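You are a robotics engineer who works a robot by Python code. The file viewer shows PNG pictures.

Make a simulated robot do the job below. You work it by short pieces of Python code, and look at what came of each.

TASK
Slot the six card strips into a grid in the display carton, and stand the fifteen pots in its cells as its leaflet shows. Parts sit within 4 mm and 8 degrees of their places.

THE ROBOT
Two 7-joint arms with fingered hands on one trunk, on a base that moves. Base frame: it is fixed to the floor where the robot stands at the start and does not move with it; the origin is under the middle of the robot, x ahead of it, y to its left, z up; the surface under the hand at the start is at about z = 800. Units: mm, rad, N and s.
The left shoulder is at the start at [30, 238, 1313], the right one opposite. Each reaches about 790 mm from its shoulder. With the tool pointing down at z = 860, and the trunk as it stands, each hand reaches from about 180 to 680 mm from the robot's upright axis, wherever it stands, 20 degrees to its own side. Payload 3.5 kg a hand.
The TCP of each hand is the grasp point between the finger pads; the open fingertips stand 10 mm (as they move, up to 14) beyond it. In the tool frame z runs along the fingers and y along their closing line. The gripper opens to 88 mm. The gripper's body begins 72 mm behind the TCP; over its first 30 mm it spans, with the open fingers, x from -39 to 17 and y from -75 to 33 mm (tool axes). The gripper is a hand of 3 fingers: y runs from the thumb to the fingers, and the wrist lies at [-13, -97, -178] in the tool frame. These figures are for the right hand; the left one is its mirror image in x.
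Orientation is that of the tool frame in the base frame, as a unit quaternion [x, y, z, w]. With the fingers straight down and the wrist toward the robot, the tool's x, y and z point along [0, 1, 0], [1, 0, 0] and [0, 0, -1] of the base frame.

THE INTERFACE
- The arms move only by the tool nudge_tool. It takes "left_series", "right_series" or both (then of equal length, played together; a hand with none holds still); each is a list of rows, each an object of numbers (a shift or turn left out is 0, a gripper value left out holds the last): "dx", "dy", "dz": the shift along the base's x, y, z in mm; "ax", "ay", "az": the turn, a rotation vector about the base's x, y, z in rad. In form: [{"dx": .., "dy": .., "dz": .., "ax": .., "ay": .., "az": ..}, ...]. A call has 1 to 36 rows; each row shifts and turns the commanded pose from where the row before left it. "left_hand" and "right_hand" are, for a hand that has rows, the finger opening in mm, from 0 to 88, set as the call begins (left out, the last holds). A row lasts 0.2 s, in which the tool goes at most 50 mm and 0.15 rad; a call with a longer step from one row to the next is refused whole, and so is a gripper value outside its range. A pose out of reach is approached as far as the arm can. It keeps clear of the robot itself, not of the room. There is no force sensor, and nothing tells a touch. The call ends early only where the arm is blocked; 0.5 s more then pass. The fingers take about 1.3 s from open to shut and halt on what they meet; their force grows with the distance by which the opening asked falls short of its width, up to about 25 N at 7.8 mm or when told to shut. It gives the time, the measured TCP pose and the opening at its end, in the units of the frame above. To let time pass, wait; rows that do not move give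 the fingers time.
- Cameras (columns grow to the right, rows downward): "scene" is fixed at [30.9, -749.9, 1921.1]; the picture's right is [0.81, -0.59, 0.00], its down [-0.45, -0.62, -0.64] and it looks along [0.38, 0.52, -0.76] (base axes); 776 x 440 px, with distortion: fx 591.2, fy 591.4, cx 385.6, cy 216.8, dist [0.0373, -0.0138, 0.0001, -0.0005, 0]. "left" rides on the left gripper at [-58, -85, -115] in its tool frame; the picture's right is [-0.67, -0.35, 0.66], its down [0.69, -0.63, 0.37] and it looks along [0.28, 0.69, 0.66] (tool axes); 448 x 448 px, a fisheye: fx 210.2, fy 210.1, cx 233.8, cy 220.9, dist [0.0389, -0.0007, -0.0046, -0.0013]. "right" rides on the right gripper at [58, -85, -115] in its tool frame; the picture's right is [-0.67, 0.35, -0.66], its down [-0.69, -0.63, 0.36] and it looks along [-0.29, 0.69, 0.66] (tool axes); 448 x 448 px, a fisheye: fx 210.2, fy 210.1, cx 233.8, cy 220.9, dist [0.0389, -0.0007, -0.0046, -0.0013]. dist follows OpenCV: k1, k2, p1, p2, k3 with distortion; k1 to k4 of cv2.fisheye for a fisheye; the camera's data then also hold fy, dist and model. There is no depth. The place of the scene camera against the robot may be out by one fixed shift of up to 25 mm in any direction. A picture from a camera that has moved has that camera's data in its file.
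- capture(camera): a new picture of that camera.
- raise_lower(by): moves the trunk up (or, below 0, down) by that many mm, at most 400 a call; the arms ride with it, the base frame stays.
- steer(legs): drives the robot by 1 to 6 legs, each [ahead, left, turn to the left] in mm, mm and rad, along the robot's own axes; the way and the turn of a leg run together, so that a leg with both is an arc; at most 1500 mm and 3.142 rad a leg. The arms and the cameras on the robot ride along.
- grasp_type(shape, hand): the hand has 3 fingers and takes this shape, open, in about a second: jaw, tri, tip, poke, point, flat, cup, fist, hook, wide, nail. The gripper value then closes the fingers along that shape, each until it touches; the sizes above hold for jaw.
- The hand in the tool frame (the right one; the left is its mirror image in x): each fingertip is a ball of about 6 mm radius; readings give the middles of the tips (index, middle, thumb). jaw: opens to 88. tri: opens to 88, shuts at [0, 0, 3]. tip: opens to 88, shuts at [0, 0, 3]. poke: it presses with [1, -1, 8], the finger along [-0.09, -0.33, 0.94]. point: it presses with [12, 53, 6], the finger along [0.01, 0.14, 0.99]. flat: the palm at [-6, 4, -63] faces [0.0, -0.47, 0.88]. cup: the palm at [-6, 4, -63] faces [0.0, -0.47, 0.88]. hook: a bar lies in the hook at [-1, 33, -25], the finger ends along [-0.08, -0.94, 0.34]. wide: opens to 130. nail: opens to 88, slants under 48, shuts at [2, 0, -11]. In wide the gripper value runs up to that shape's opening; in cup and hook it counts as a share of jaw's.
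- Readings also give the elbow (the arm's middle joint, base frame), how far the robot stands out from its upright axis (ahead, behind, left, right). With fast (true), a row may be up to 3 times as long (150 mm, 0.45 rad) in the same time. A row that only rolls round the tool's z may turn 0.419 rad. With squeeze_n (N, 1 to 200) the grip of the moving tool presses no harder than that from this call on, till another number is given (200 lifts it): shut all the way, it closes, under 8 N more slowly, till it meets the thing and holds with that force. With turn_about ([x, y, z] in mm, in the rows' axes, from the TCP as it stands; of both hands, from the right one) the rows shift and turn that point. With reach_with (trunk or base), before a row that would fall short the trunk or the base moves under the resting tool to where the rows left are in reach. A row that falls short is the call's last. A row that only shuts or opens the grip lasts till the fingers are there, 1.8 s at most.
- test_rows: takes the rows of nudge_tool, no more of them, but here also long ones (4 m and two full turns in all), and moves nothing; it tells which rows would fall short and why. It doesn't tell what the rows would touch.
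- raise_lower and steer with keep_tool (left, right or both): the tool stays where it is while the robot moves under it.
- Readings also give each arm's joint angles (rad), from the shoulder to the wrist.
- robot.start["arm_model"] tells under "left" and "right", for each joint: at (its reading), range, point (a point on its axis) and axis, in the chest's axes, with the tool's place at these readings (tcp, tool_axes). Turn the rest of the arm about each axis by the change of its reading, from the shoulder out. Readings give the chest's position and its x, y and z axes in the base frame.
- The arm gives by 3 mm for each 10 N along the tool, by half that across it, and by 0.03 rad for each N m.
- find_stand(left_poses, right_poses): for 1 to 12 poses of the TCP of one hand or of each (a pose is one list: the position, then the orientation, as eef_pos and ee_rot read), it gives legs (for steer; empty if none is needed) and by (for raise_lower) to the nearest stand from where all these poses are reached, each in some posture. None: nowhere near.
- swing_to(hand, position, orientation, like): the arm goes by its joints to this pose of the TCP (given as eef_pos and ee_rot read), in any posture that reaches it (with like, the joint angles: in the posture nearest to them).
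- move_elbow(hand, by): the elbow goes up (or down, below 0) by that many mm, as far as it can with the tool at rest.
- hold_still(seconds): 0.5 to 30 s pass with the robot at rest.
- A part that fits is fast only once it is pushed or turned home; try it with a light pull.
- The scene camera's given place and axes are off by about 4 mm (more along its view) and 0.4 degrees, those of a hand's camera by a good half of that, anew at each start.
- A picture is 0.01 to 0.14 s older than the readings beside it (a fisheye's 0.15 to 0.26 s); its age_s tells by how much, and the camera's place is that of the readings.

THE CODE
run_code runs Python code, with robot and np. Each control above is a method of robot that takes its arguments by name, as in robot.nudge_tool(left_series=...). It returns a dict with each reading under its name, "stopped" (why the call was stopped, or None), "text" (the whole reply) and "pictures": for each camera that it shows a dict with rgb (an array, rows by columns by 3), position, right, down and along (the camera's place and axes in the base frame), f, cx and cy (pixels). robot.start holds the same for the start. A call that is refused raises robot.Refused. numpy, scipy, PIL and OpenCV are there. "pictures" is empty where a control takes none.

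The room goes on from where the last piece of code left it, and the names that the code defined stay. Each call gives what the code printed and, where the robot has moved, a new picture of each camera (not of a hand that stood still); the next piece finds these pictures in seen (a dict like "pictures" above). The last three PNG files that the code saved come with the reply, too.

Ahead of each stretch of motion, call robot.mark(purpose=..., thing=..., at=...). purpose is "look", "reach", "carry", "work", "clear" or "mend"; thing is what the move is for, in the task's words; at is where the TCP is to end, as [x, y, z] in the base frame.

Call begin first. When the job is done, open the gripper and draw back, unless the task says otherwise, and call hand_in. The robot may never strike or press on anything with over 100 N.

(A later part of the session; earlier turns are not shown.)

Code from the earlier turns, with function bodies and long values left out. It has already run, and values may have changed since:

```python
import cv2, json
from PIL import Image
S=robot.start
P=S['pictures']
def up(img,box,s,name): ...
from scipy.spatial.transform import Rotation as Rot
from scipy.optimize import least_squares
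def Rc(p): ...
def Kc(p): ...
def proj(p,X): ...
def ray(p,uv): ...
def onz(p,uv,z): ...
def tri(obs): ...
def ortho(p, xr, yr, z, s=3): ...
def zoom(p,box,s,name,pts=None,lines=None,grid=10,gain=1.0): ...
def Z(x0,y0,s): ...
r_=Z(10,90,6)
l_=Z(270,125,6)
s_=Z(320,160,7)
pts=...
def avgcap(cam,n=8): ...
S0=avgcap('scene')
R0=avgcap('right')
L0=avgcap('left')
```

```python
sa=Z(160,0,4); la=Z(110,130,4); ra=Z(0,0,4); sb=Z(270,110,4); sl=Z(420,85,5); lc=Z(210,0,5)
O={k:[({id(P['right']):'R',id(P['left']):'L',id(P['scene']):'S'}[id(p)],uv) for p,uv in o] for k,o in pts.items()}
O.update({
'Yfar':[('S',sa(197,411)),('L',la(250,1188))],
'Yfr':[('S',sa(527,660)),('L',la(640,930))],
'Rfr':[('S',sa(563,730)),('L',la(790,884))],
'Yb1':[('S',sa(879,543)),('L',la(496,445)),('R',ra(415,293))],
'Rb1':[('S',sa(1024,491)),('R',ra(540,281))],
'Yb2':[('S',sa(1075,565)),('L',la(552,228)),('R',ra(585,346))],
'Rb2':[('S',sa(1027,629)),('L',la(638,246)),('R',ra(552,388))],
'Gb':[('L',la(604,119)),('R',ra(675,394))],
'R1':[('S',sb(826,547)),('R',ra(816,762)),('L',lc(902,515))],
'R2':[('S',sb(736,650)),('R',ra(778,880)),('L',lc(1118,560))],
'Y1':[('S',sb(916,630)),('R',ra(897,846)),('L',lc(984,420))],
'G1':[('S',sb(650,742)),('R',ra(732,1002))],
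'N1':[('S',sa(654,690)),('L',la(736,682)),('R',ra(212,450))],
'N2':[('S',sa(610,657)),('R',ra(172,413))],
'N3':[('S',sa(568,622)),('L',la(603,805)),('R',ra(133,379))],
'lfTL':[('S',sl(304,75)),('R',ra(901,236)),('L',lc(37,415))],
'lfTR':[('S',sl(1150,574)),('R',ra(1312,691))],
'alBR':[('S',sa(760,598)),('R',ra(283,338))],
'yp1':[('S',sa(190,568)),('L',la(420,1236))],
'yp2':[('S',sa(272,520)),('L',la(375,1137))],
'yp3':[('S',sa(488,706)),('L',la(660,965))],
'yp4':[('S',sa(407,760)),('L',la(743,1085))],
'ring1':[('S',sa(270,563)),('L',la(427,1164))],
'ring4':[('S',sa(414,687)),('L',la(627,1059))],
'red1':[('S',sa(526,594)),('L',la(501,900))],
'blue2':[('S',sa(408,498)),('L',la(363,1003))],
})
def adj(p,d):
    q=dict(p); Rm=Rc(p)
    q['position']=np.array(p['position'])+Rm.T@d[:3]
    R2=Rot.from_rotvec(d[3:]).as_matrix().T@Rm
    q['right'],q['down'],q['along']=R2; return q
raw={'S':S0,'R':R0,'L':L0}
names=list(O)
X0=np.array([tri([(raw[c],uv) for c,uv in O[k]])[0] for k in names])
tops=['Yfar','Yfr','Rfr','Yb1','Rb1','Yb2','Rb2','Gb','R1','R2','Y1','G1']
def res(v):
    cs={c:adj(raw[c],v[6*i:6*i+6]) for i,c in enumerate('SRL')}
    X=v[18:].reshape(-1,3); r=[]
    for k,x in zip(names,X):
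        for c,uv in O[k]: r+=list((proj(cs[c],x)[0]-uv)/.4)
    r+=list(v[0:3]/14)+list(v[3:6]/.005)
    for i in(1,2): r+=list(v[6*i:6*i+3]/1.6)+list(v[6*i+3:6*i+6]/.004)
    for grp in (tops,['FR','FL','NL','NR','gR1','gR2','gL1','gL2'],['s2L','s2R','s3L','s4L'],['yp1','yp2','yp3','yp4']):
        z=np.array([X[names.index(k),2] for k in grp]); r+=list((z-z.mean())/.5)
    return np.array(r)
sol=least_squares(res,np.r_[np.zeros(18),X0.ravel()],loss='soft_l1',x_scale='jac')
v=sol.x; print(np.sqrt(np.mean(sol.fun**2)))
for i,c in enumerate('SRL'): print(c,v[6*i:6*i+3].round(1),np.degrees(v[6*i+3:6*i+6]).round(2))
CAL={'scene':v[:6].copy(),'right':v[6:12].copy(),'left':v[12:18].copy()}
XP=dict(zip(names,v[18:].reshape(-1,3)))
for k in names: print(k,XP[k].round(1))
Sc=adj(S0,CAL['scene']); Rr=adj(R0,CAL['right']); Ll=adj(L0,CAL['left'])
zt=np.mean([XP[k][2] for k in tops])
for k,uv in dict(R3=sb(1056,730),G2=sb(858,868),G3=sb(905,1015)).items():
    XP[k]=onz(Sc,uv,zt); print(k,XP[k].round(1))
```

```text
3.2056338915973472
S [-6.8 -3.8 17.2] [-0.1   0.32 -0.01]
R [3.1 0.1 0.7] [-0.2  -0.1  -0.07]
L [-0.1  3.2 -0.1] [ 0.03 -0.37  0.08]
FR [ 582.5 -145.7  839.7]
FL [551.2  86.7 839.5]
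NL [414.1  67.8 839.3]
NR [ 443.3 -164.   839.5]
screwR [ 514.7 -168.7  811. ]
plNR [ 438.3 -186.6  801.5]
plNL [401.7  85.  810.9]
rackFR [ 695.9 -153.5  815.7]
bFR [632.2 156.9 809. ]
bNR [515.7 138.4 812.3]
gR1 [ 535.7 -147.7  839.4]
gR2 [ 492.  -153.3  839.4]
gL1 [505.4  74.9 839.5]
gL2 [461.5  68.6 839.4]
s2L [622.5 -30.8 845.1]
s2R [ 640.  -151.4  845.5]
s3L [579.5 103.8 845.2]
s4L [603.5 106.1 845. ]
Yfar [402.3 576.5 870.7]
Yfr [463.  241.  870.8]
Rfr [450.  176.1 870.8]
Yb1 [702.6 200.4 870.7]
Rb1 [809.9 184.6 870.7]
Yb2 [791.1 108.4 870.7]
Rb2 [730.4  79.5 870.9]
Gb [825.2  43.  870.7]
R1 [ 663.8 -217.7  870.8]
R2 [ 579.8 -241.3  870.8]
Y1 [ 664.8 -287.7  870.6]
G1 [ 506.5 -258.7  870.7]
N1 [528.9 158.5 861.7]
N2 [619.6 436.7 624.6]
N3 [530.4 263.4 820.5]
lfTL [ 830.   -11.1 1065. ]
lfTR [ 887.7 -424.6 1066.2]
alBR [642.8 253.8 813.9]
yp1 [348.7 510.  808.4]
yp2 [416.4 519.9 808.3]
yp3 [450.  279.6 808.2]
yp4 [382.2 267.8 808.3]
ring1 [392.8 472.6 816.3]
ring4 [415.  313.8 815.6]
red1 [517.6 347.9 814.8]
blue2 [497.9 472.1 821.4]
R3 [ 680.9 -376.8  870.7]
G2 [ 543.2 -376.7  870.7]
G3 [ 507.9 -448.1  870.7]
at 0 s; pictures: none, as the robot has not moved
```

```python
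O['N1']=[('L',la(736,682)),('R',ra(212,450))]
O['N2']=[('S',sa(654,690)),('R',ra(172,413))]
O['N3']=[('S',sa(610,657)),('L',la(603,805)),('R',ra(133,379))]
X0=np.array([tri([(raw[c],uv) for c,uv in O[k]])[0] for k in names])
sol=least_squares(res,np.r_[np.zeros(18),X0.ravel()],loss='soft_l1',x_scale='jac')
v=sol.x; print(np.sqrt(np.mean(sol.fun**2)))
for i,c in enumerate('SRL'): print(c,v[6*i:6*i+3].round(1),np.degrees(v[6*i+3:6*i+6]).round(2))
CAL={'scene':v[:6].copy(),'right':v[6:12].copy(),'left':v[12:18].copy()}
XP=dict(zip(names,v[18:].reshape(-1,3)))
Sc=adj(S0,CAL['scene']); Rr=adj(R0,CAL['right']); Ll=adj(L0,CAL['left'])
cs={'S':Sc,'R':Rr,'L':Ll}
for k in names: print(k,XP[k].round(1),[(c,(proj(cs[c],XP[k])[0]-uv).round(1).tolist()) for c,uv in O[k]])
zt=np.mean([XP[k][2] for k in tops])
for k,uv in dict(R3=sb(1056,730),G2=sb(858,868),G3=sb(905,1015)).items():
    XP[k]=onz(Sc,uv,zt); print(k,XP[k].round(1))
Image.fromarray(ortho(Sc,(250,1000),(-600,750),800,1)).save('a.png')
Image.fromarray(np.vstack([ortho(Ll,(390,720),(-200,150),843,2.5),ortho(Rr,(390,720),(-200,150),843,2.5)])).save('b.png')
```

```text
0.6530457174488538
S [-3.6 -5.1 15.2] [-0.15  0.2   0.04]
R [1.9 0.2 0.7] [-0.17  0.06 -0.09]
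L [-0.2  2.2 -0.1] [-0.06 -0.4   0.13]
FR [ 583.  -145.8  839.3] [('R', [-0.2, 0.5]), ('L', [-0.2, 0.2]), ('S', [0.4, 0.0])]
FL [551.7  86.7 839.1] [('R', [0.2, 0.1]), ('L', [-0.1, 0.1])]
NL [414.4  67.6 838.9] [('R', [0.1, -0.4]), ('L', [0.2, 0.1])]
NR [ 443.6 -164.   839.1] [('R', [0.4, -0.7]), ('S', [-1.4, 1.2])]
screwR [ 515.  -168.8  810.9] [('R', [0.0, -0.0]), ('S', [-0.0, 0.0])]
plNR [ 438.7 -186.7  801.3] [('R', [-0.1, 0.0]), ('S', [0.1, -0.0])]
plNL [401.9  85.  810.2] [('R', [0.3, -0.0]), ('L', [0.0, 0.2])]
rackFR [ 696.4 -153.6  815.4] [('R', [-0.1, 0.4]), ('L', [0.0, 0.0]), ('S', [0.1, -0.4])]
bFR [632.3 156.9 809.3] [('R', [-0.2, 0.5]), ('L', [-0.1, -0.3]), ('S', [-0.1, -0.3])]
bNR [516.4 138.9 810.8] [('R', [0.3, -0.0]), ('L', [0.0, 0.2])]
gR1 [ 536.1 -147.8  839. ] [('R', [0.2, -0.2]), ('L', [0.1, 0.1]), ('S', [0.0, 0.0])]
gR2 [ 492.5 -153.3  839. ] [('R', [0.2, 0.0]), ('S', [-0.2, -0.1])]
gL1 [505.8  74.8 839. ] [('R', [-0.5, -0.0]), ('L', [-0.0, -0.3])]
gL2 [461.8  68.4 839. ] [('R', [-0.5, -0.1]), ('L', [0.0, -0.2])]
s2L [622.8 -30.9 845. ] [('R', [-0.4, -0.0]), ('L', [0.2, -0.2]), ('S', [0.1, -0.4])]
s2R [ 640.5 -151.5  845.4] [('R', [-0.2, 0.5]), ('L', [-0.2, 0.4]), ('S', [0.6, 0.0])]
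s3L [579.9 103.8 845.1] [('R', [-0.2, 0.1]), ('L', [0.0, 0.1]), ('S', [0.3, -0.2])]
s4L [604.  106.2 844.9] [('R', [-0.1, -0.7]), ('L', [0.3, -0.3]), ('S', [-0.3, -0.2])]
Yfar [402.3 578.8 870.5] [('S', [-0.1, 0.6]), ('L', [-0.4, -0.1])]
Yfr [463.2 241.5 870.5] [('S', [-0.1, 0.2]), ('L', [-0.1, -0.1])]
Rfr [450.2 176.4 870.6] [('S', [-0.1, 0.5]), ('L', [-0.1, -0.1])]
Yb1 [703.2 200.7 870.4] [('S', [0.1, 0.0]), ('L', [0.1, -0.0]), ('R', [-0.1, -0.4])]
Rb1 [810.5 184.9 870.5] [('S', [0.1, 0.2]), ('R', [-0.1, -0.2])]
Yb2 [791.6 108.5 870.4] [('S', [-0.2, 0.5]), ('L', [-0.2, -0.0]), ('R', [0.3, -0.1])]
Rb2 [730.9  79.6 870.7] [('S', [0.2, 0.5]), ('L', [-0.3, 0.6]), ('R', [0.2, 0.2])]
Gb [825.8  43.  870.5] [('L', [-0.0, -0.2]), ('R', [-0.2, -0.0])]
R1 [ 664.4 -217.9  870.5] [('S', [-0.2, -0.0]), ('R', [0.5, 0.1]), ('L', [-0.1, 0.2])]
R2 [ 580.3 -241.5  870.5] [('S', [0.1, -0.1]), ('R', [-0.0, 0.1]), ('L', [0.0, 0.1])]
Y1 [ 665.4 -287.8  870.3] [('S', [-0.5, 0.2]), ('R', [0.6, -0.3]), ('L', [-0.0, -0.2])]
G1 [ 506.9 -258.8  870.4] [('S', [0.0, -0.3]), ('R', [0.0, 0.2])]
N1 [542.9 173.2 821. ] [('L', [0.0, 0.2]), ('R', [0.4, -0.0])]
N2 [536.8 217.4 820.4] [('S', [0.1, 0.0]), ('R', [-0.1, -0.1])]
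N3 [533.2 266.9 814.1] [('S', [0.0, -0.4]), ('L', [0.1, 0.1]), ('R', [0.1, 0.2])]
lfTL [ 830.8  -11.2 1064.9] [('S', [0.0, -0.1]), ('R', [-0.4, 0.4]), ('L', [-0.2, -0.2])]
lfTR [ 888.6 -425.3 1066.5] [('S', [0.0, 0.0]), ('R', [0.0, -0.0])]
alBR [643.9 255.2 812.5] [('S', [0.2, 0.1]), ('R', [-0.2, -0.1])]
yp1 [348.4 511.3 808.6] [('S', [-0.5, -0.2]), ('L', [0.3, -0.7])]
yp2 [416.1 521.2 808.5] [('S', [0.1, 0.1]), ('L', [-0.1, 0.1])]
yp3 [450.  279.9 808.5] [('S', [0.5, -0.6]), ('L', [0.2, 0.4])]
yp4 [382.1 268.1 808.6] [('S', [-0.4, -0.1]), ('L', [0.1, -0.3])]
ring1 [392.6 474.2 816.1] [('S', [0.0, 0.1]), ('L', [-0.1, 0.0])]
ring4 [415.  314.4 815.8] [('S', [0.1, 0.1]), ('L', [-0.1, 0.1])]
red1 [517.8 348.8 814.6] [('S', [0.0, 0.0]), ('L', [-0.0, 0.0])]
blue2 [498.3 474.6 820.4] [('S', [-0.0, -0.1]), ('L', [0.1, -0.0])]
R3 [ 681.6 -377.2  870.5]
G2 [ 543.8 -377.1  870.5]
G3 [ 508.6 -448.7  870.5]
at 0 s; pictures: a.png, b.png
```

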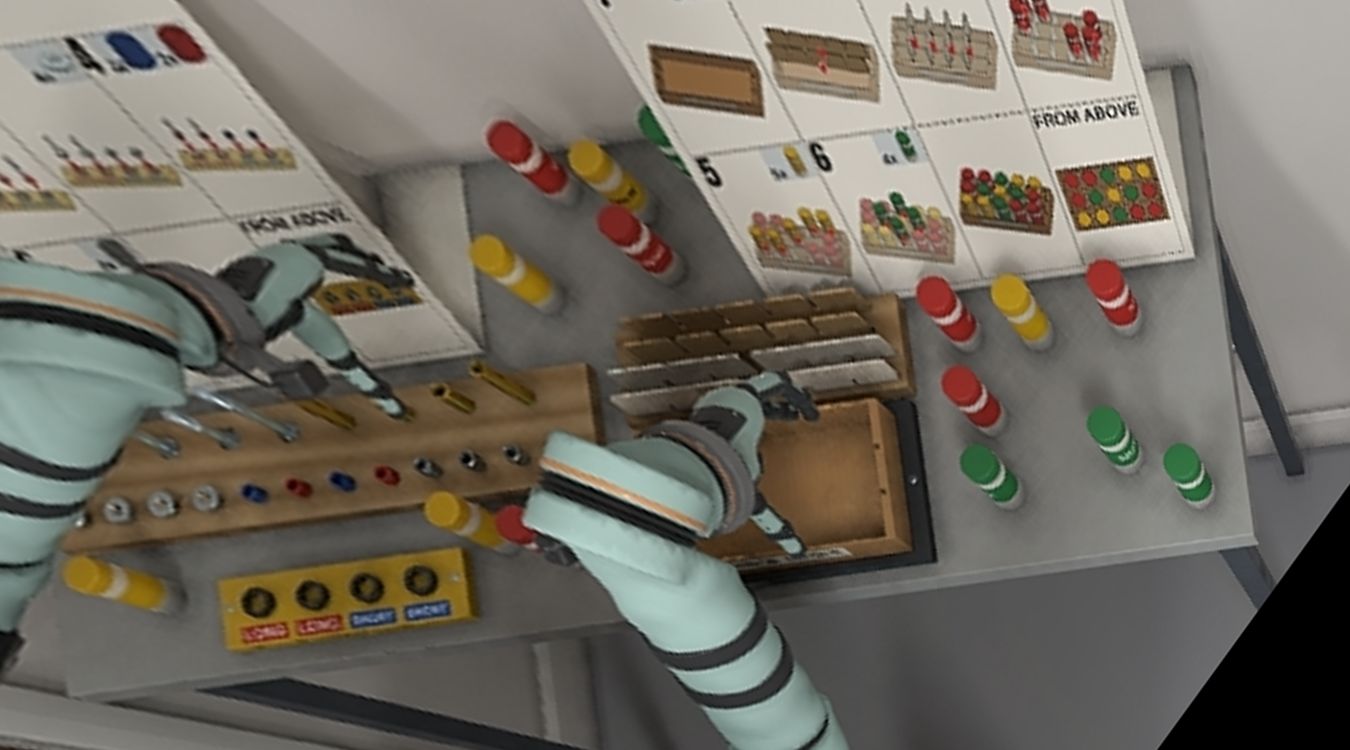

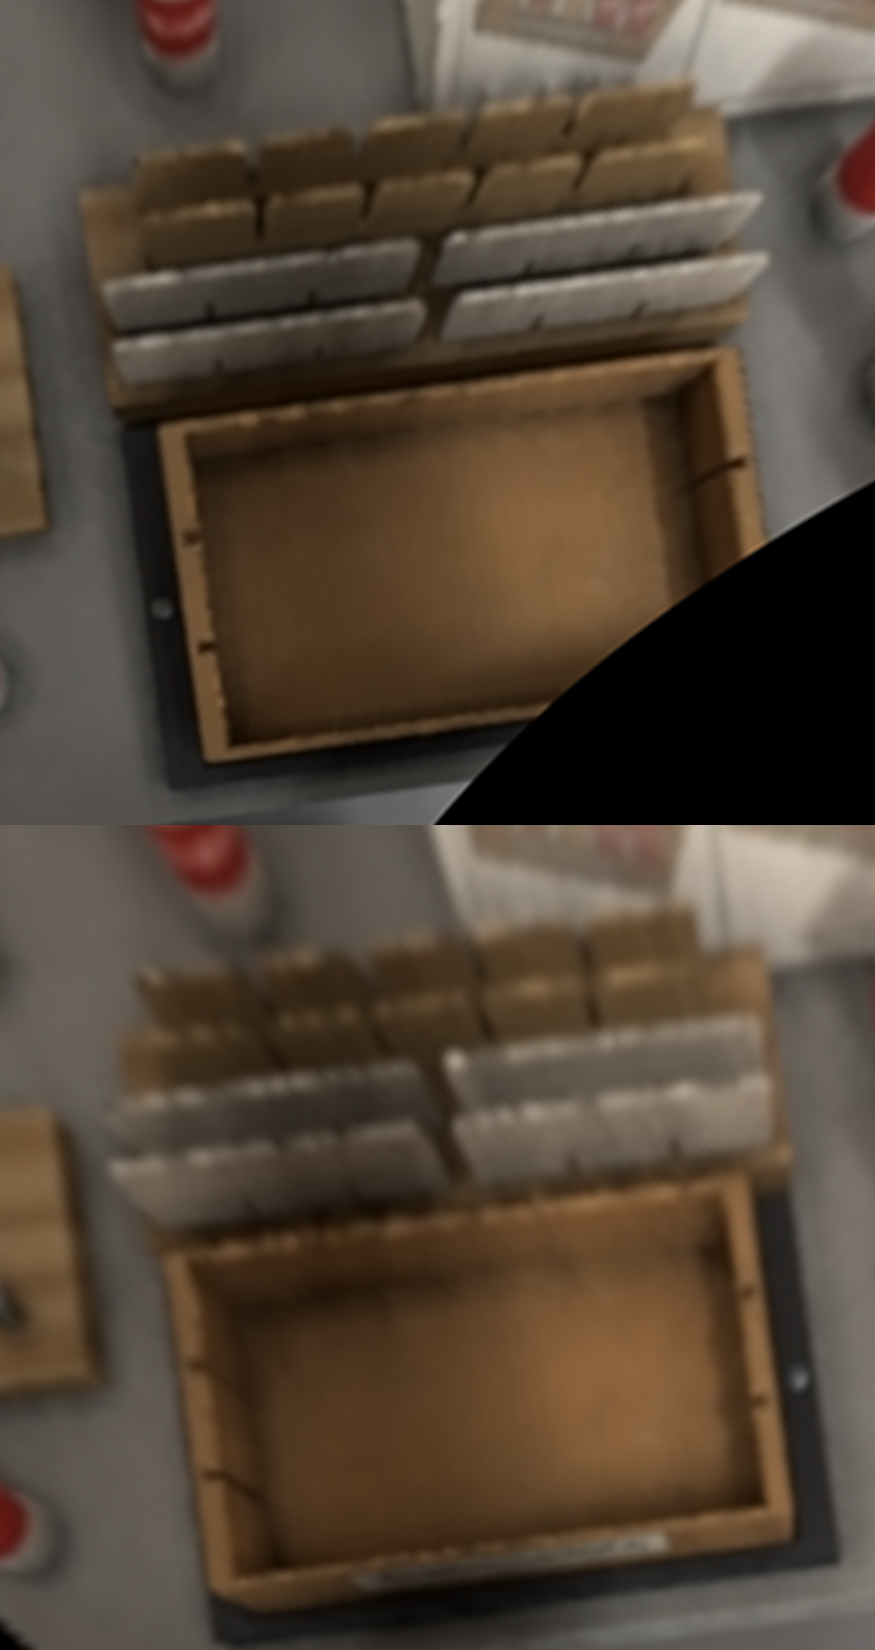

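```python
def quat(yaw,pitch=0,roll=0):
    # fingers down, tool y along yaw; pitch>0: fingers lean towards tool y
    M=np.array([[0,1,0],[1,0,0],[0,0,-1.]]).T
    return Rot.from_euler('z',np.radians(yaw))*Rot.from_euler('y',-np.radians(pitch))*Rot.from_euler('x',np.radians(roll))*Rot.from_matrix(M)
def pose(p,yaw,pitch=0): return [float(a) for a in p]+[float(a) for a in quat(yaw,pitch).as_quat()]
def show(r): print({k:v for k,v in r.items() if k not in('pictures','text')})
for name,L_,R_ in [
 ('far strip R',None,[pose([675,-15,840],8),pose([675,-15,900],8)]),
 ('far strip L',[pose([675,-15,840],8),pose([675,-15,900],8)],None),
 ('Gb L',[pose([826,43,860],-20),pose([826,43,950],-20)],None),
 ('Gb R',None,[pose([826,43,860],20),pose([826,43,950],20)]),
 ('Rb1 L',[pose([810,185,860],-10),pose([810,185,950],-10)],None),
 ('short R',None,[pose([507,-105,840],98),pose([489,26,840],98),pose([489,26,900],98)]),
 ('short L',[pose([507,-105,840],-82),pose([489,26,840],-82),pose([489,26,900],-82)],None),
 ('all',[pose([826,43,860],-20),pose([826,43,950],-20),pose([810,185,950],-10),pose([402,579,860],20),pose([450,176,860],-20),pose([442,42,950],-37),pose([489,26,840],-82)],[pose([675,-15,840],8),pose([466,-132,950],53),pose([507,-105,840],98),pose([508,-448,860],0)]),
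 ]:
    kw={}
    if L_: kw['left_poses']=L_
    if R_: kw['right_poses']=R_
    print(name,robot.find_stand(**kw)['text'])
for z in (700,800,900,1000):
    print(z,onz(Sc,(231,318),z).round(),onz(Sc,(170,207),z).round(),onz(Sc,(30,408),z).round())
for z in (0,100,200,300):
    print(z,onz(Rr,(60,322),z).round(),onz(Rr,(10,272),z).round(),onz(Sc,(265,367),z).round(),onz(Sc,(310,435),z).round())
zoom(S0,(0,0,400,440),3,'a.png',grid=20,gain=1.6)
```

```text
far strip R legs: [[75.0, 75.0, 0.0]]
by: -200.0
far strip L legs: [[75.0, -75.0, 0.0]]
by: -200.0
Gb L legs: [[225.0, 0.0, 0.0]]
by: -200.0
Gb R legs: [[225.0, 75.0, 0.0]]
by: -200.0
Rb1 L legs: [[150.0, 0.0, 0.0]]
by: -300.0
short R legs: [[75.0, 0.0, 0.0]]
by: -100.0
short L legs: []
by: -300.0
all legs: None
by: None
700 [165.  47. 700.] [188. 453. 700.] [-266.   99.  700.]
800 [154. -18. 800.] [175. 355. 800.] [-241.   30.  800.]
900 [144. -82. 900.] [163. 257. 900.] [-216.  -39.  900.]
1000 [ 133. -147. 1000.] [ 150.  159. 1000.] [-191. -108. 1000.]
0 [ 207. -154.    0.] [208. 200.   0.] [246. 254.   0.] [250. -39.   0.]
100 [ 215. -156.  100.] [216. 170. 100.] [235. 202. 100.] [239. -75. 100.]
200 [ 223. -158.  200.] [224. 139. 200.] [224. 150. 200.] [ 228. -112.  200.]
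300 [ 231. -159.  300.] [232. 108. 300.] [213.  98. 300.] [ 217. -148.  300.]
at 0 s; pictures: scene, a.png
```

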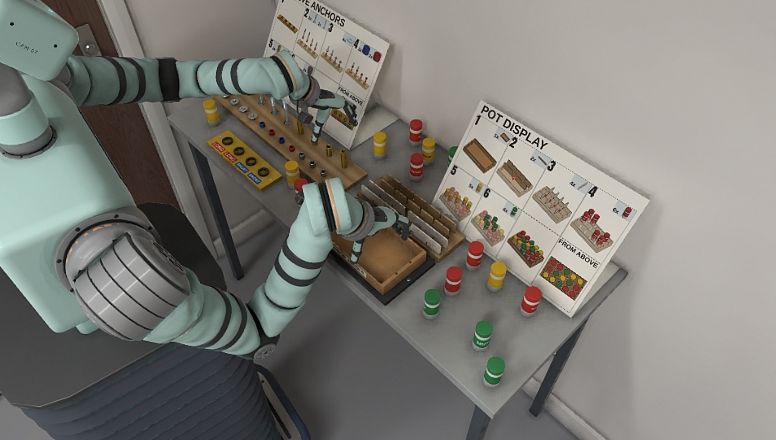

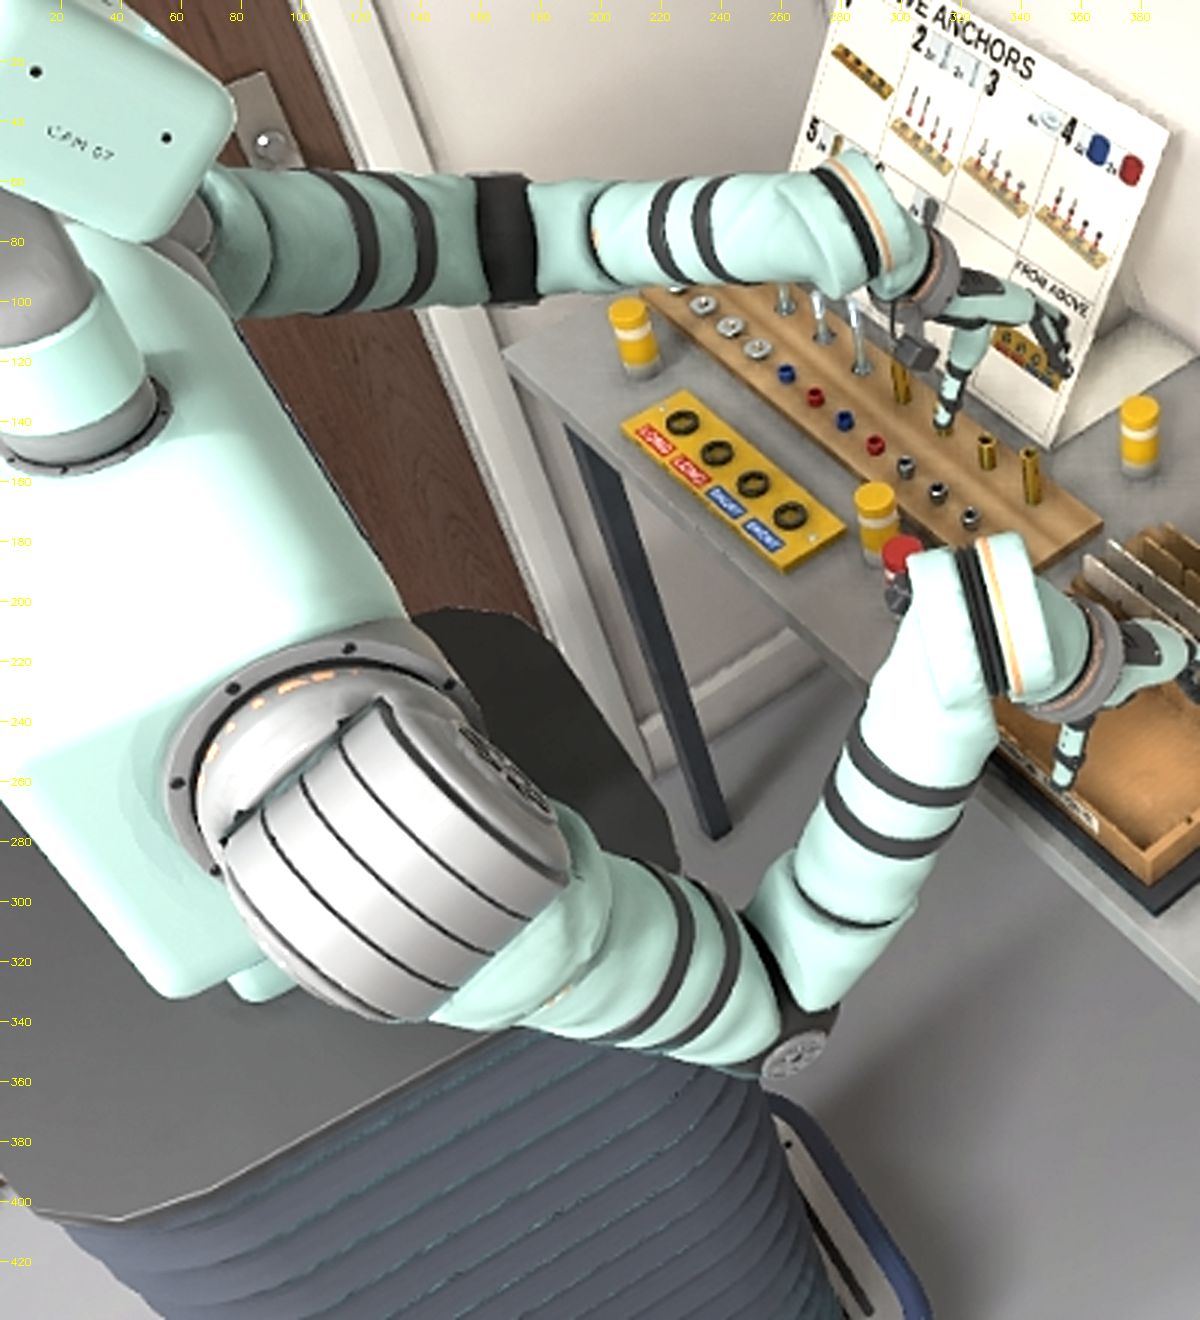

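```python
AM=S['arm_model']
def rv(ax,a):
    K=np.array([[0,-ax[2],ax[1]],[ax[2],0,-ax[0]],[-ax[1],ax[0],0]]); return np.eye(3)+np.sin(a)*K+(1-np.cos(a))*K@K
def fk(h,q):
    m=AM[h]; Rm=np.eye(3); t=np.zeros(3); ps=[]; axs=[]
    for i in range(7):
        a=np.array(m['axis'][i]); a/=np.linalg.norm(a); p=np.array(m['point'][i])
        ps.append(Rm@p+t); axs.append(Rm@a)
        Ri=rv(a,q[i]-m['at'][i]); t=Rm@(p-Ri@p)+t; Rm=Rm@Ri
    return Rm@np.array(m['tcp'])+t,Rm@np.array(m['tool_axes']).T,np.array(ps),np.array(axs)
def ik(h,p,Rm,q0,mar=.05,it=80):
    rg=np.array(AM[h]['range']); q=np.array(q0,float)
    for i in range(it):
        x,Rx,ps,axs=fk(h,q)
        e=np.r_[p-x,200*Rot.from_matrix(Rm@Rx.T).as_rotvec()]
        if np.linalg.norm(e)<.2: break
        J=np.vstack([np.cross(axs,x-ps).T,200*axs.T])
        for _ in range(3):
            dq=J.T@np.linalg.solve(J@J.T+100*np.eye(6),e)
            bad=((q<=rg[:,0]+mar+1e-6)&(dq<0))|((q>=rg[:,1]-mar-1e-6)&(dq>0))
            if not bad.any(): break
            J[:,bad]=0
        dq*=min(1,.3/np.abs(dq).max())
        q=np.clip(q+dq,rg[:,0]+mar,rg[:,1]-mar)
    return q,np.linalg.norm(e),ps
def chest(st):
    x,y,hd,by=st; Rz=Rot.from_euler('z',np.radians(hd)).as_matrix()
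    return Rz@np.array([-26,0,1307+by])+[x,y,0],Rz@np.array(S['chest axes']).T
def chk(h,p,yaw,pitch,st,q0=None):
    c,Cm=chest(st)
    if q0 is None: q0=AM[h]['at']
    q,e,ps=ik(h,Cm.T@(np.array(p)-c),Cm.T@quat(yaw,pitch).as_matrix(),q0)
    return q,e,Cm@ps[3]+c
T=[('right',[675,-15,838],8,0),('left',[675,-15,838],8,0),('right',[475,-42,900],8,0),('right',[475,-42,840],8,0),('left',[475,-42,840],8,0),
('right',[507,-105,840],98,0),('right',[489,26,840],98,0),('left',[507,-105,840],-82,0),('left',[489,26,840],-82,0),
('left',[826,43,860],-20,0),('left',[826,43,860],-20,15),('left',[810,185,860],-10,0),('left',[402,579,860],30,0),('left',[450,176,860],-37,0),('left',[450,176,960],-37,0),('left',[442,42,950],-37,0),('left',[466,-132,950],-37,0),
('right',[466,-132,950],53,0),('right',[466,-132,950],-37,0),('right',[508,-448,860],0,0),('right',[507,-259,950],53,0)]
for st in [(150,0,8,-100),(170,0,8,-130),(170,20,8,-100)]:
    print(st)
    for h,p,y,pt in T:
        q,e,el=chk(h,p,y,pt,st); print('  ',h,p,y,pt,'err %.0f'%e,q.round(2),el.round())
print(robot.test_rows(right_series=[dict(dx=150,dy=180,dz=-200,az=.14)])['text'])
```

```text
(150, 0, 8, -100)
   right [675, -15, 838] 8 0 err 0 [ 0.52  0.15 -0.45  1.52  0.48 -1.6   1.08] [ 370. -227.  957.]
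   left [675, -15, 838] 8 0 err 0 [ 1.01 -0.01 -1.03  1.02  0.68 -1.49  1.63] [ 393.  203. 1048.]
   right [475, -42, 900] 8 0 err 0 [ 0.04  0.09 -0.63  2.34  0.49 -2.22  1.31] [ 228. -241.  907.]
   right [475, -42, 840] 8 0 err 0 [-0.02  0.18 -0.68  2.21  0.32 -1.9   1.25] [ 210. -271.  907.]
   left [475, -42, 840] 8 0 err 0 [ 0.65  0.05 -1.23  1.77  0.74 -2.21  2.19] [318. 234. 967.]
   right [507, -105, 840] 98 0 err 0 [ 0.16  0.16 -0.04  1.91  1.72 -2.34 -0.3 ] [ 274. -271.  917.]
   right [489, 26, 840] 98 0 err 0 [ 0.26  0.07 -0.38  1.83  1.4  -2.02 -0.24] [ 297. -229.  922.]
   left [507, -105, 840] -82 0 err 0 [ 0.95  0.15 -1.2   1.44  1.37 -1.1   0.04] [ 387.  254. 1035.]
   left [489, 26, 840] -82 0 err 0 [ 0.78  0.53 -1.11  1.78  1.45 -1.16 -0.06] [ 343.  371. 1029.]
   left [826, 43, 860] -20 0 err 72 [ 1.31 -0.11 -1.34  0.08  1.72 -0.68  0.09] [ 427.  196. 1114.]
   left [826, 43, 860] -20 15 err 23 [ 1.32  0.   -1.71  0.31  1.69 -0.27  0.29] [ 417.  164. 1106.]
   left [810, 185, 860] -10 0 err 13 [ 1.31  0.07 -1.14  0.08  1.64 -0.71  0.03] [ 433.  245. 1122.]
   left [402, 579, 860] 30 0 err 0 [-0.39  1.48 -0.14  1.86  0.91 -0.73  1.21] [  59.  532. 1175.]
   left [450, 176, 860] -37 0 err 0 [ 0.36  0.93 -0.83  2.28  0.96 -1.24  0.75] [ 207.  474. 1031.]
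   left [450, 176, 960] -37 0 err 0 [ 0.48  0.95 -0.62  2.45  1.32 -1.58  0.93] [ 238.  480. 1056.]
   left [442, 42, 950] -37 0 err 0 [ 0.7   0.51 -0.96  2.36  1.15 -1.93  1.35] [ 326.  368. 1010.]
   left [466, -132, 950] -37 0 err 0 [ 0.96 -0.   -1.12  1.83  1.03 -1.9   1.47] [ 385.  208. 1034.]
   right [466, -132, 950] 53 0 err 11 [ 0.09 -0.02  0.1   2.46  1.77 -2.81  0.74] [ 244. -226.  909.]
   right [466, -132, 950] -37 0 err 0 [-0.01 -0.22 -0.48  2.45  0.24 -2.73  1.76] [ 201. -157.  916.]
   right [508, -448, 860] 0 0 err 0 [-0.17  0.3   0.7   2.04  1.18 -1.76  0.19] [ 172. -347.  927.]
   right [507, -259, 950] 53 0 err 0 [ 0.12  0.22  0.5   2.3   2.11 -2.8   0.57] [ 264. -304.  921.]
(170, 0, 8, -130)
   right [675, -15, 838] 8 0 err 0 [ 0.49  0.13 -0.44  1.67  0.53 -1.77  1.13] [ 382. -227.  922.]
   left [675, -15, 838] 8 0 err 0 [ 0.98  0.04 -1.01  1.22  0.75 -1.68  1.71] [ 413.  220. 1014.]
   right [475, -42, 900] 8 0 err 0 [ 0.02 -0.01 -0.65  2.44  0.52 -2.41  1.33] [ 236. -213.  877.]
   right [475, -42, 840] 8 0 err 0 [-0.04  0.15 -0.71  2.33  0.36 -2.06  1.3 ] [ 223. -262.  876.]
   left [475, -42, 840] 8 0 err 0 [ 0.62  0.03 -1.21  1.88  0.86 -2.43  2.29] [331. 227. 932.]
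   right [507, -105, 840] 98 0 err 0 [ 0.14  0.14 -0.02  2.04  1.88 -2.54 -0.08] [ 287. -265.  885.]
   right [489, 26, 840] 98 0 err 0 [ 0.23  0.   -0.35  1.96  1.46 -2.22 -0.09] [ 302. -210.  888.]
   left [507, -105, 840] -82 0 err 0 [ 0.94  0.18 -1.17  1.58  1.35 -1.22  0.18] [ 407.  262. 1006.]
   left [489, 26, 840] -82 0 err 0 [ 0.77  0.56 -1.07  1.92  1.45 -1.25  0.07] [ 359.  380. 1001.]
   left [826, 43, 860] -20 0 err 30 [ 1.39 -0.11 -1.21  0.08  1.63 -0.75  0.13] [ 454.  191. 1104.]
   left [826, 43, 860] -20 15 err 0 [ 1.19  0.09 -0.98  0.58  0.91 -0.59  0.51] [ 445.  220. 1072.]
   left [810, 185, 860] -10 0 err 0 [ 1.13  0.3  -0.79  0.7   1.09 -1.02  0.5 ] [ 441.  289. 1073.]
   left [402, 579, 860] 30 0 err 0 [-0.63  1.51  0.12  1.94  0.98 -0.73  1.18] [  57.  528. 1171.]
   left [450, 176, 860] -37 0 err 0 [ 0.33  0.96 -0.77  2.4   1.02 -1.36  0.83] [ 220.  481. 1008.]
   left [450, 176, 960] -37 0 err 15 [ 0.28  0.18 -0.11  2.46  1.9  -2.81  1.15] [250. 298. 898.]
   left [442, 42, 950] -37 0 err 0 [ 0.76  0.49 -0.94  2.45  1.3  -2.09  1.52] [362. 364. 992.]
   left [466, -132, 950] -37 0 err 0 [ 0.99 -0.03 -1.09  1.91  1.14 -2.06  1.6 ] [ 409.  199. 1012.]
   right [466, -132, 950] 53 0 err 32 [ 0.18  0.32  0.    2.46  1.93 -2.61  0.96] [ 309. -317.  901.]
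   right [466, -132, 950] -37 0 err 14 [ 0.01 -0.35 -0.52  2.46  0.11 -2.81  1.7 ] [ 222. -117.  900.]
   right [508, -448, 860] 0 0 err 0 [-0.11  0.22  0.84  2.15  1.29 -2.01  0.24] [ 206. -326.  889.]
   right [507, -259, 950] 53 0 err 0 [ 0.09  0.36  0.48  2.39  2.25 -2.76  0.73] [ 280. -346.  903.]
(170, 20, 8, -100)
   right [675, -15, 838] 8 0 err 0 [ 0.43  0.17 -0.43  1.64  0.49 -1.64  1.07] [ 369. -222.  944.]
   left [675, -15, 838] 8 0 err 0 [ 0.99 -0.04 -1.05  1.07  0.68 -1.55  1.7 ] [ 409.  215. 1043.]
   right [475, -42, 900] 8 0 err 0 [-0.06  0.1  -0.62  2.43  0.45 -2.2   1.24] [ 218. -230.  905.]
   right [475, -42, 840] 8 0 err 0 [-0.11  0.22 -0.67  2.3   0.3  -1.87  1.22] [ 204. -267.  909.]
   left [475, -42, 840] 8 0 err 0 [ 0.63 -0.01 -1.27  1.75  0.75 -2.28  2.25] [331. 235. 963.]
   right [507, -105, 840] 98 0 err 0 [ 0.08  0.16  0.    1.98  1.79 -2.42 -0.28] [ 272. -257.  913.]
   right [489, 26, 840] 98 0 err 0 [ 0.17  0.08 -0.36  1.93  1.43 -2.09 -0.23] [ 291. -216.  914.]
   left [507, -105, 840] -82 0 err 0 [ 0.95  0.11 -1.23  1.46  1.3  -1.11  0.13] [ 405.  261. 1032.]
   left [489, 26, 840] -82 0 err 0 [ 0.78  0.5  -1.14  1.83  1.37 -1.16  0.04] [ 363.  382. 1022.]
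   left [826, 43, 860] -20 0 err 52 [ 1.33 -0.15 -1.36  0.08  1.68 -0.68  0.16] [ 447.  204. 1118.]
   left [826, 43, 860] -20 15 err 4 [ 1.27 -0.1  -1.12  0.2   1.21 -0.37  0.21] [ 438.  179. 1111.]
   left [810, 185, 860] -10 0 err 0 [ 1.15  0.2  -0.83  0.55  1.07 -0.9   0.45] [ 444.  280. 1100.]
   left [402, 579, 860] 30 0 err 0 [-0.52  1.49 -0.07  1.96  0.81 -0.74  1.33] [  65.  550. 1185.]
   left [450, 176, 860] -37 0 err 0 [ 0.34  0.89 -0.88  2.34  0.89 -1.32  0.84] [ 226.  486. 1020.]
   left [450, 176, 960] -37 0 err 7 [ 0.11 -0.15 -0.11  2.46  1.53 -2.81  0.78] [210. 218. 914.]
   left [442, 42, 950] -37 0 err 0 [ 0.7   0.44 -1.02  2.38  1.14 -2.02  1.46] [ 351.  368. 1003.]
   left [466, -132, 950] -37 0 err 0 [ 0.97 -0.06 -1.16  1.82  1.02 -1.94  1.55] [ 402.  208. 1035.]
   right [466, -132, 950] 53 0 err 24 [ 0.02  0.43  0.    2.46  1.68 -2.21  0.6 ] [ 264. -338.  935.]
   right [466, -132, 950] -37 0 err 15 [-0.13 -0.35 -0.46  2.46 -0.14 -2.42  1.4 ] [ 187. -104.  928.]
   right [508, -448, 860] 0 0 err 0 [-0.19  0.28  0.8   2.03  1.24 -1.79  0.12] [ 185. -323.  926.]
   right [507, -259, 950] 53 0 err 0 [ 0.05  0.26  0.56  2.33  2.19 -2.78  0.55] [ 264. -302.  921.]
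every row is in reach
right fingertips at the last pose, as now bent (base frame): [[587.0, -38.0, 898.0], [590.0, -52.0, 897.0], [490.0, -57.0, 899.0]]
at 0 s; pictures: scene
```

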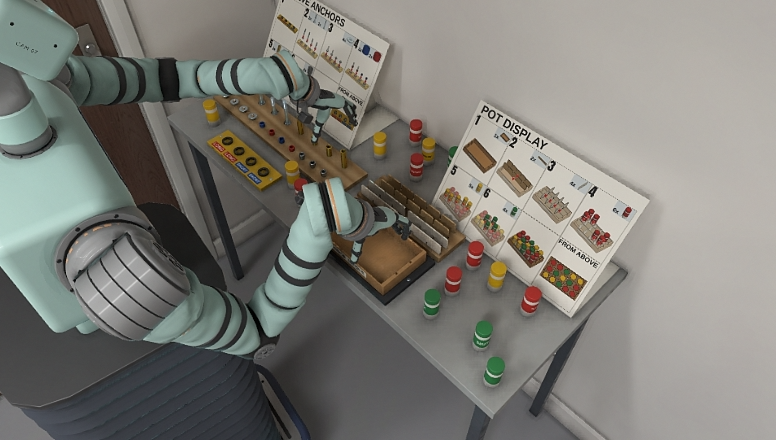

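```python
TH=np.radians(7.8); U=np.array([np.cos(TH),np.sin(TH),0]); V=np.array([-np.sin(TH),np.cos(TH),0]); ZZ=np.array([0,0,1.])
C=np.array([498.2,-38.9,0])
def cell(r,c,z): return C+U*44*r+V*44*c+ZZ*z   # r=+1 far, c=+2 left
T=[('left',[675,-15,838],8,0),('left',[675,-15,880],8,0),('left',cell(-.5,0,885),8,0),('left',cell(-.5,0,840),8,0),('left',[632,-92,838],8,0),
('left',cell(0,1.5,890),-82,0),('left',cell(0,-1.5,890),-82,0),('left',cell(0,-1.5,840),-82,0),
('left',[826,43,862],-20,15),('left',[810,185,862],0,12),('left',[792,108,862],-10,12),('left',[402,579,862],30,0),('left',[450,176,862],-37,0),('left',[463,160,930],-37,0),('left',[463,241,862],-37,0),('left',[470,200,940],-37,0),('left',cell(-1,2,950),-37,0),('left',cell(-1,1,950),-37,0),('left',cell(-1,0,950),-37,15),
('right',cell(-1,-2,925),53,0),('right',cell(-1,-1,925),53,0),('right',cell(0,-1,950),53,0),('right',[508,-448,862],0,0),('right',[507,-259,862],53,0),('right',[510,-220,950],53,0),('right',[682,-377,862],20,0)]
seeds={'left':[AM['left']['at'],[.5,1,-.7,2.2,1.2,-1.3,.8]],'right':[[.5,-1*-.6,.7,2.0,1.2,-1.6,.3],AM['right']['at']]}
for st in [(150,0,0,-100),(160,0,0,-70),(160,0,0,-100),(140,0,0,-130),(160,20,0,-100),(150,-20,0,-70),(165,10,3,-90)]:
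    out=[]
    for i,(h,p,y,pt) in enumerate(T):
        e=min(chk(h,p,y,pt,st,q0)[1] for q0 in seeds[h])
        if e>1: out.append((i,round(e)))
    print(st,out)
```

```text
(150, 0, 0, -100) []
(160, 0, 0, -70) []
(160, 0, 0, -100) [(13, 5), (15, 2)]
(140, 0, 0, -130) []
(160, 20, 0, -100) [(13, 4), (15, 4)]
(150, -20, 0, -70) []
(165, 10, 3, -90) []
at 0 s; pictures: none, as the robot has not moved
```

```python
import time
VIEWS=[]
def snap(cam,tag,n=None):
    q=avgcap(cam,n or {'left':12,'right':6,'scene':2}[cam]); q['tag']=tag
    if cam!='scene':
        q['tcp']=np.array(LAST[cam+'_eef_pos']); q['quat']=np.array(LAST[cam+'_ee_rot']); q['tips']=np.array(LAST[cam+'_fingertips']); q['gap']=LAST[cam+'_finger_gap']
    VIEWS.append(q); return q
LAST=S
for q,c in((R0,'right'),(L0,'left')):
    q['tag']='start'; q['tcp']=np.array(S[c+'_eef_pos']); q['quat']=np.array(S[c+'_ee_rot']); q['tips']=np.array(S[c+'_fingertips']); q['gap']=87.7; VIEWS.append(q)
robot.mark(purpose='reach',thing='long card strip',at=[667,104,973])
r=robot.steer(legs=[[155,0,0]]); print(r['text']); LAST=r
R1=snap('right','steered'); L1=snap('left','steered')
r=robot.raise_lower(by=-85); print(r['text']); LAST=r
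R2=snap('right','lowered'); L2=snap('left','lowered'); S2=snap('scene','lowered')
```

```text
clock: 1.9
left_eef_pos: [669.9, 103.2, 1056.2]
left_ee_rot: [0.707, 0.708, -0.002, -0.002]
left_finger_gap: 87.7
left_shape: jaw
left_fingertips: [[-5.5, 48.3, 2.4], [9.2, 51.0, 3.4], [0.2, -50.3, 1.4]]
left_joint angles: [0.84, 0.546, -0.724, 1.801, 1.086, -1.929, 1.592]
left_elbow: [416.5, 344.8, 1150.2]
right_eef_pos: [547.6, -230.1, 1096.1]
right_ee_rot: [0.707, 0.708, -0.002, -0.001]
right_finger_gap: 87.8
right_shape: jaw
right_fingertips: [[4.8, 48.9, 1.9], [-9.2, 49.1, 2.9], [-0.7, -50.3, 1.5]]
right_joint angles: [0.367, -0.086, 0.164, 2.382, 1.173, -2.827, 1.133]
right_elbow: [300.0, -212.4, 1032.8]
trunk travel left (down, up): [-381.0, 74.0]
robot x, y, heading: [150.9, 0.8, -0.003]
stands out: [579.0, 247.0, 416.0, 303.0]
chest position: [135.5, 0.3, 1305.9]
chest axes: [[0.9998, 0.0, -0.0201], [0.0, 1.0, 0.0], [0.0201, 0.0, 0.9998]]
clock: 3.6
left_eef_pos: [666.4, 101.8, 973.5]
left_ee_rot: [0.707, 0.708, -0.001, -0.001]
left_finger_gap: 87.7
left_shape: jaw
left_fingertips: [[-5.5, 48.3, 2.4], [9.2, 51.0, 3.4], [0.2, -50.3, 1.4]]
left_joint angles: [0.77, 0.433, -0.553, 1.873, 1.04, -2.1, 1.543]
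left_elbow: [413.3, 321.3, 1025.3]
right_eef_pos: [545.9, -231.4, 1014.2]
right_ee_rot: [0.706, 0.708, 0.0, 0.001]
right_finger_gap: 87.8
right_shape: jaw
right_fingertips: [[4.8, 48.9, 1.9], [-9.2, 49.1, 2.9], [-0.7, -50.3, 1.5]]
right_joint angles: [0.382, 0.559, -0.113, 2.449, 1.513, -2.59, 1.658]
right_elbow: [310.8, -385.5, 983.1]
trunk travel left (down, up): [-296.0, 159.0]
robot x, y, heading: [150.7, 0.8, -0.003]
stands out: [576.0, 247.0, 390.0, 457.0]
chest position: [148.3, -0.7, 1219.6]
chest axes: [[0.9975, 0.0001, -0.0707], [0.0, 1.0, 0.0008], [0.0707, -0.0008, 0.9975]]
at 4 s; pictures: scene, right, left
```

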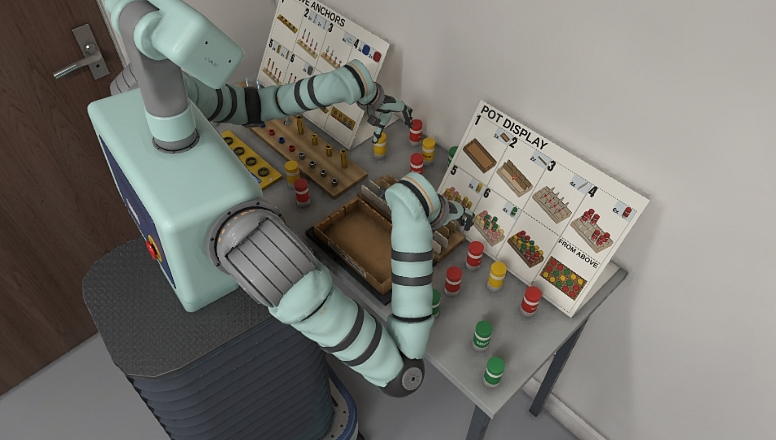

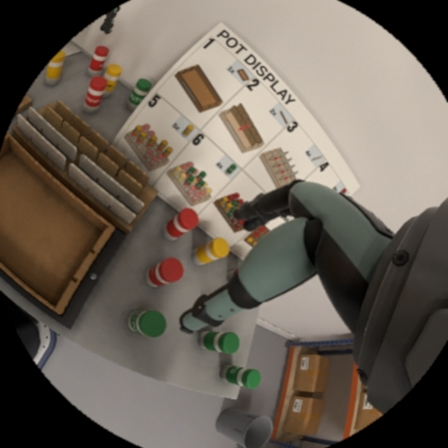

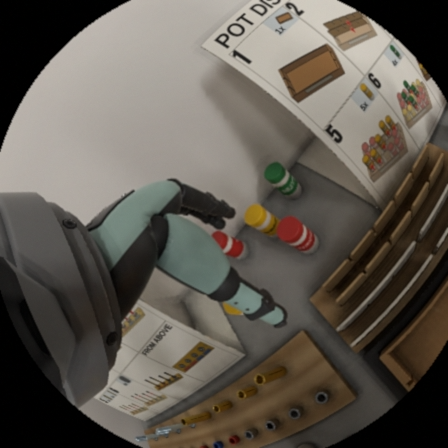

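```python
L1c,L2c,R1c,R2c=[adj(q,CAL[q['cam']]) for q in (L1,L2,R1,R2)]; S2c=adj(S2,CAL['scene'])
def W(u,v,z): return C+U*u+V*v+ZZ*z
def uvz(X): X=np.array(X,float); return np.array([(X-C)@U,(X-C)@V,X[2]])
def orth(p,ur,vr,z,s=4,gain=1.3,grid=10):
    us=np.arange(ur[1],ur[0],-1/s); vs=np.arange(vr[1],vr[0],-1/s)
    Vv,Uu=np.meshgrid(vs,us)
    X=C+Uu.reshape(-1,1)*U+Vv.reshape(-1,1)*V+ZZ*z
    uv=proj(p,X).astype(np.float32)
    im=cv2.remap(p['f32'],uv[:,0].reshape(Uu.shape),uv[:,1].reshape(Uu.shape),cv2.INTER_CUBIC)
    im=np.clip(im*gain,0,255).astype(np.uint8)
    if grid:
        for u in range(int(np.ceil(ur[0]/grid))*grid,int(ur[1]),grid):
            y=int(round((ur[1]-u)*s)); cv2.line(im,(0,y),(8,y),(255,255,0),1); cv2.putText(im,str(u),(10,y+4),0,.35,(255,255,0),1)
        for v in range(int(np.ceil(vr[0]/grid))*grid,int(vr[1]),grid):
            x=int(round((vr[1]-v)*s)); cv2.line(im,(x,0),(x,8),(255,255,0),1); cv2.putText(im,str(v),(x-10,20),0,.35,(255,255,0),1)
    return im
def save(im,n): Image.fromarray(im).save(n)
save(np.vstack([orth(p,(80,200),(-150,150),845) for p in (L2c,L1c,R2c)]),'a.png')
zoom(L2,(290,130,448,400),5,'b.png',gain=1.4)
zoom(R2,(0,90,170,335),5,'c.png',gain=1.4)
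for q in (L0,L1,L2,R0,R1,R2):
    Rt=Rot.from_quat(q['quat']).as_matrix()
    print(q['cam'],(Rt.T@(q['position']-q['tcp'])).round(2),(Rc(q)@Rt).round(3).tolist())
```

```text
left [ -59.3  -84.5 -114.9] [[-0.67, -0.35, 0.654], [0.686, -0.63, 0.366], [0.284, 0.694, 0.662]]
left [ -59.58  -86.35 -117.11] [[-0.67, -0.348, 0.656], [0.686, -0.628, 0.367], [0.284, 0.696, 0.659]]
left [ -56.58  -85.31 -115.86] [[-0.67, -0.349, 0.655], [0.687, -0.628, 0.367], [0.283, 0.696, 0.66]]
right [  57.74  -84.54 -114.  ] [[-0.672, 0.349, -0.653], [-0.684, -0.631, 0.366], [-0.284, 0.692, 0.663]]
right [  57.96  -85.31 -114.92] [[-0.672, 0.347, -0.654], [-0.684, -0.631, 0.367], [-0.285, 0.694, 0.661]]
right [  59.69  -87.07 -114.21] [[-0.671, 0.347, -0.655], [-0.683, -0.633, 0.364], [-0.288, 0.692, 0.662]]
at 4 s; pictures: a.png, b.png, c.png
```

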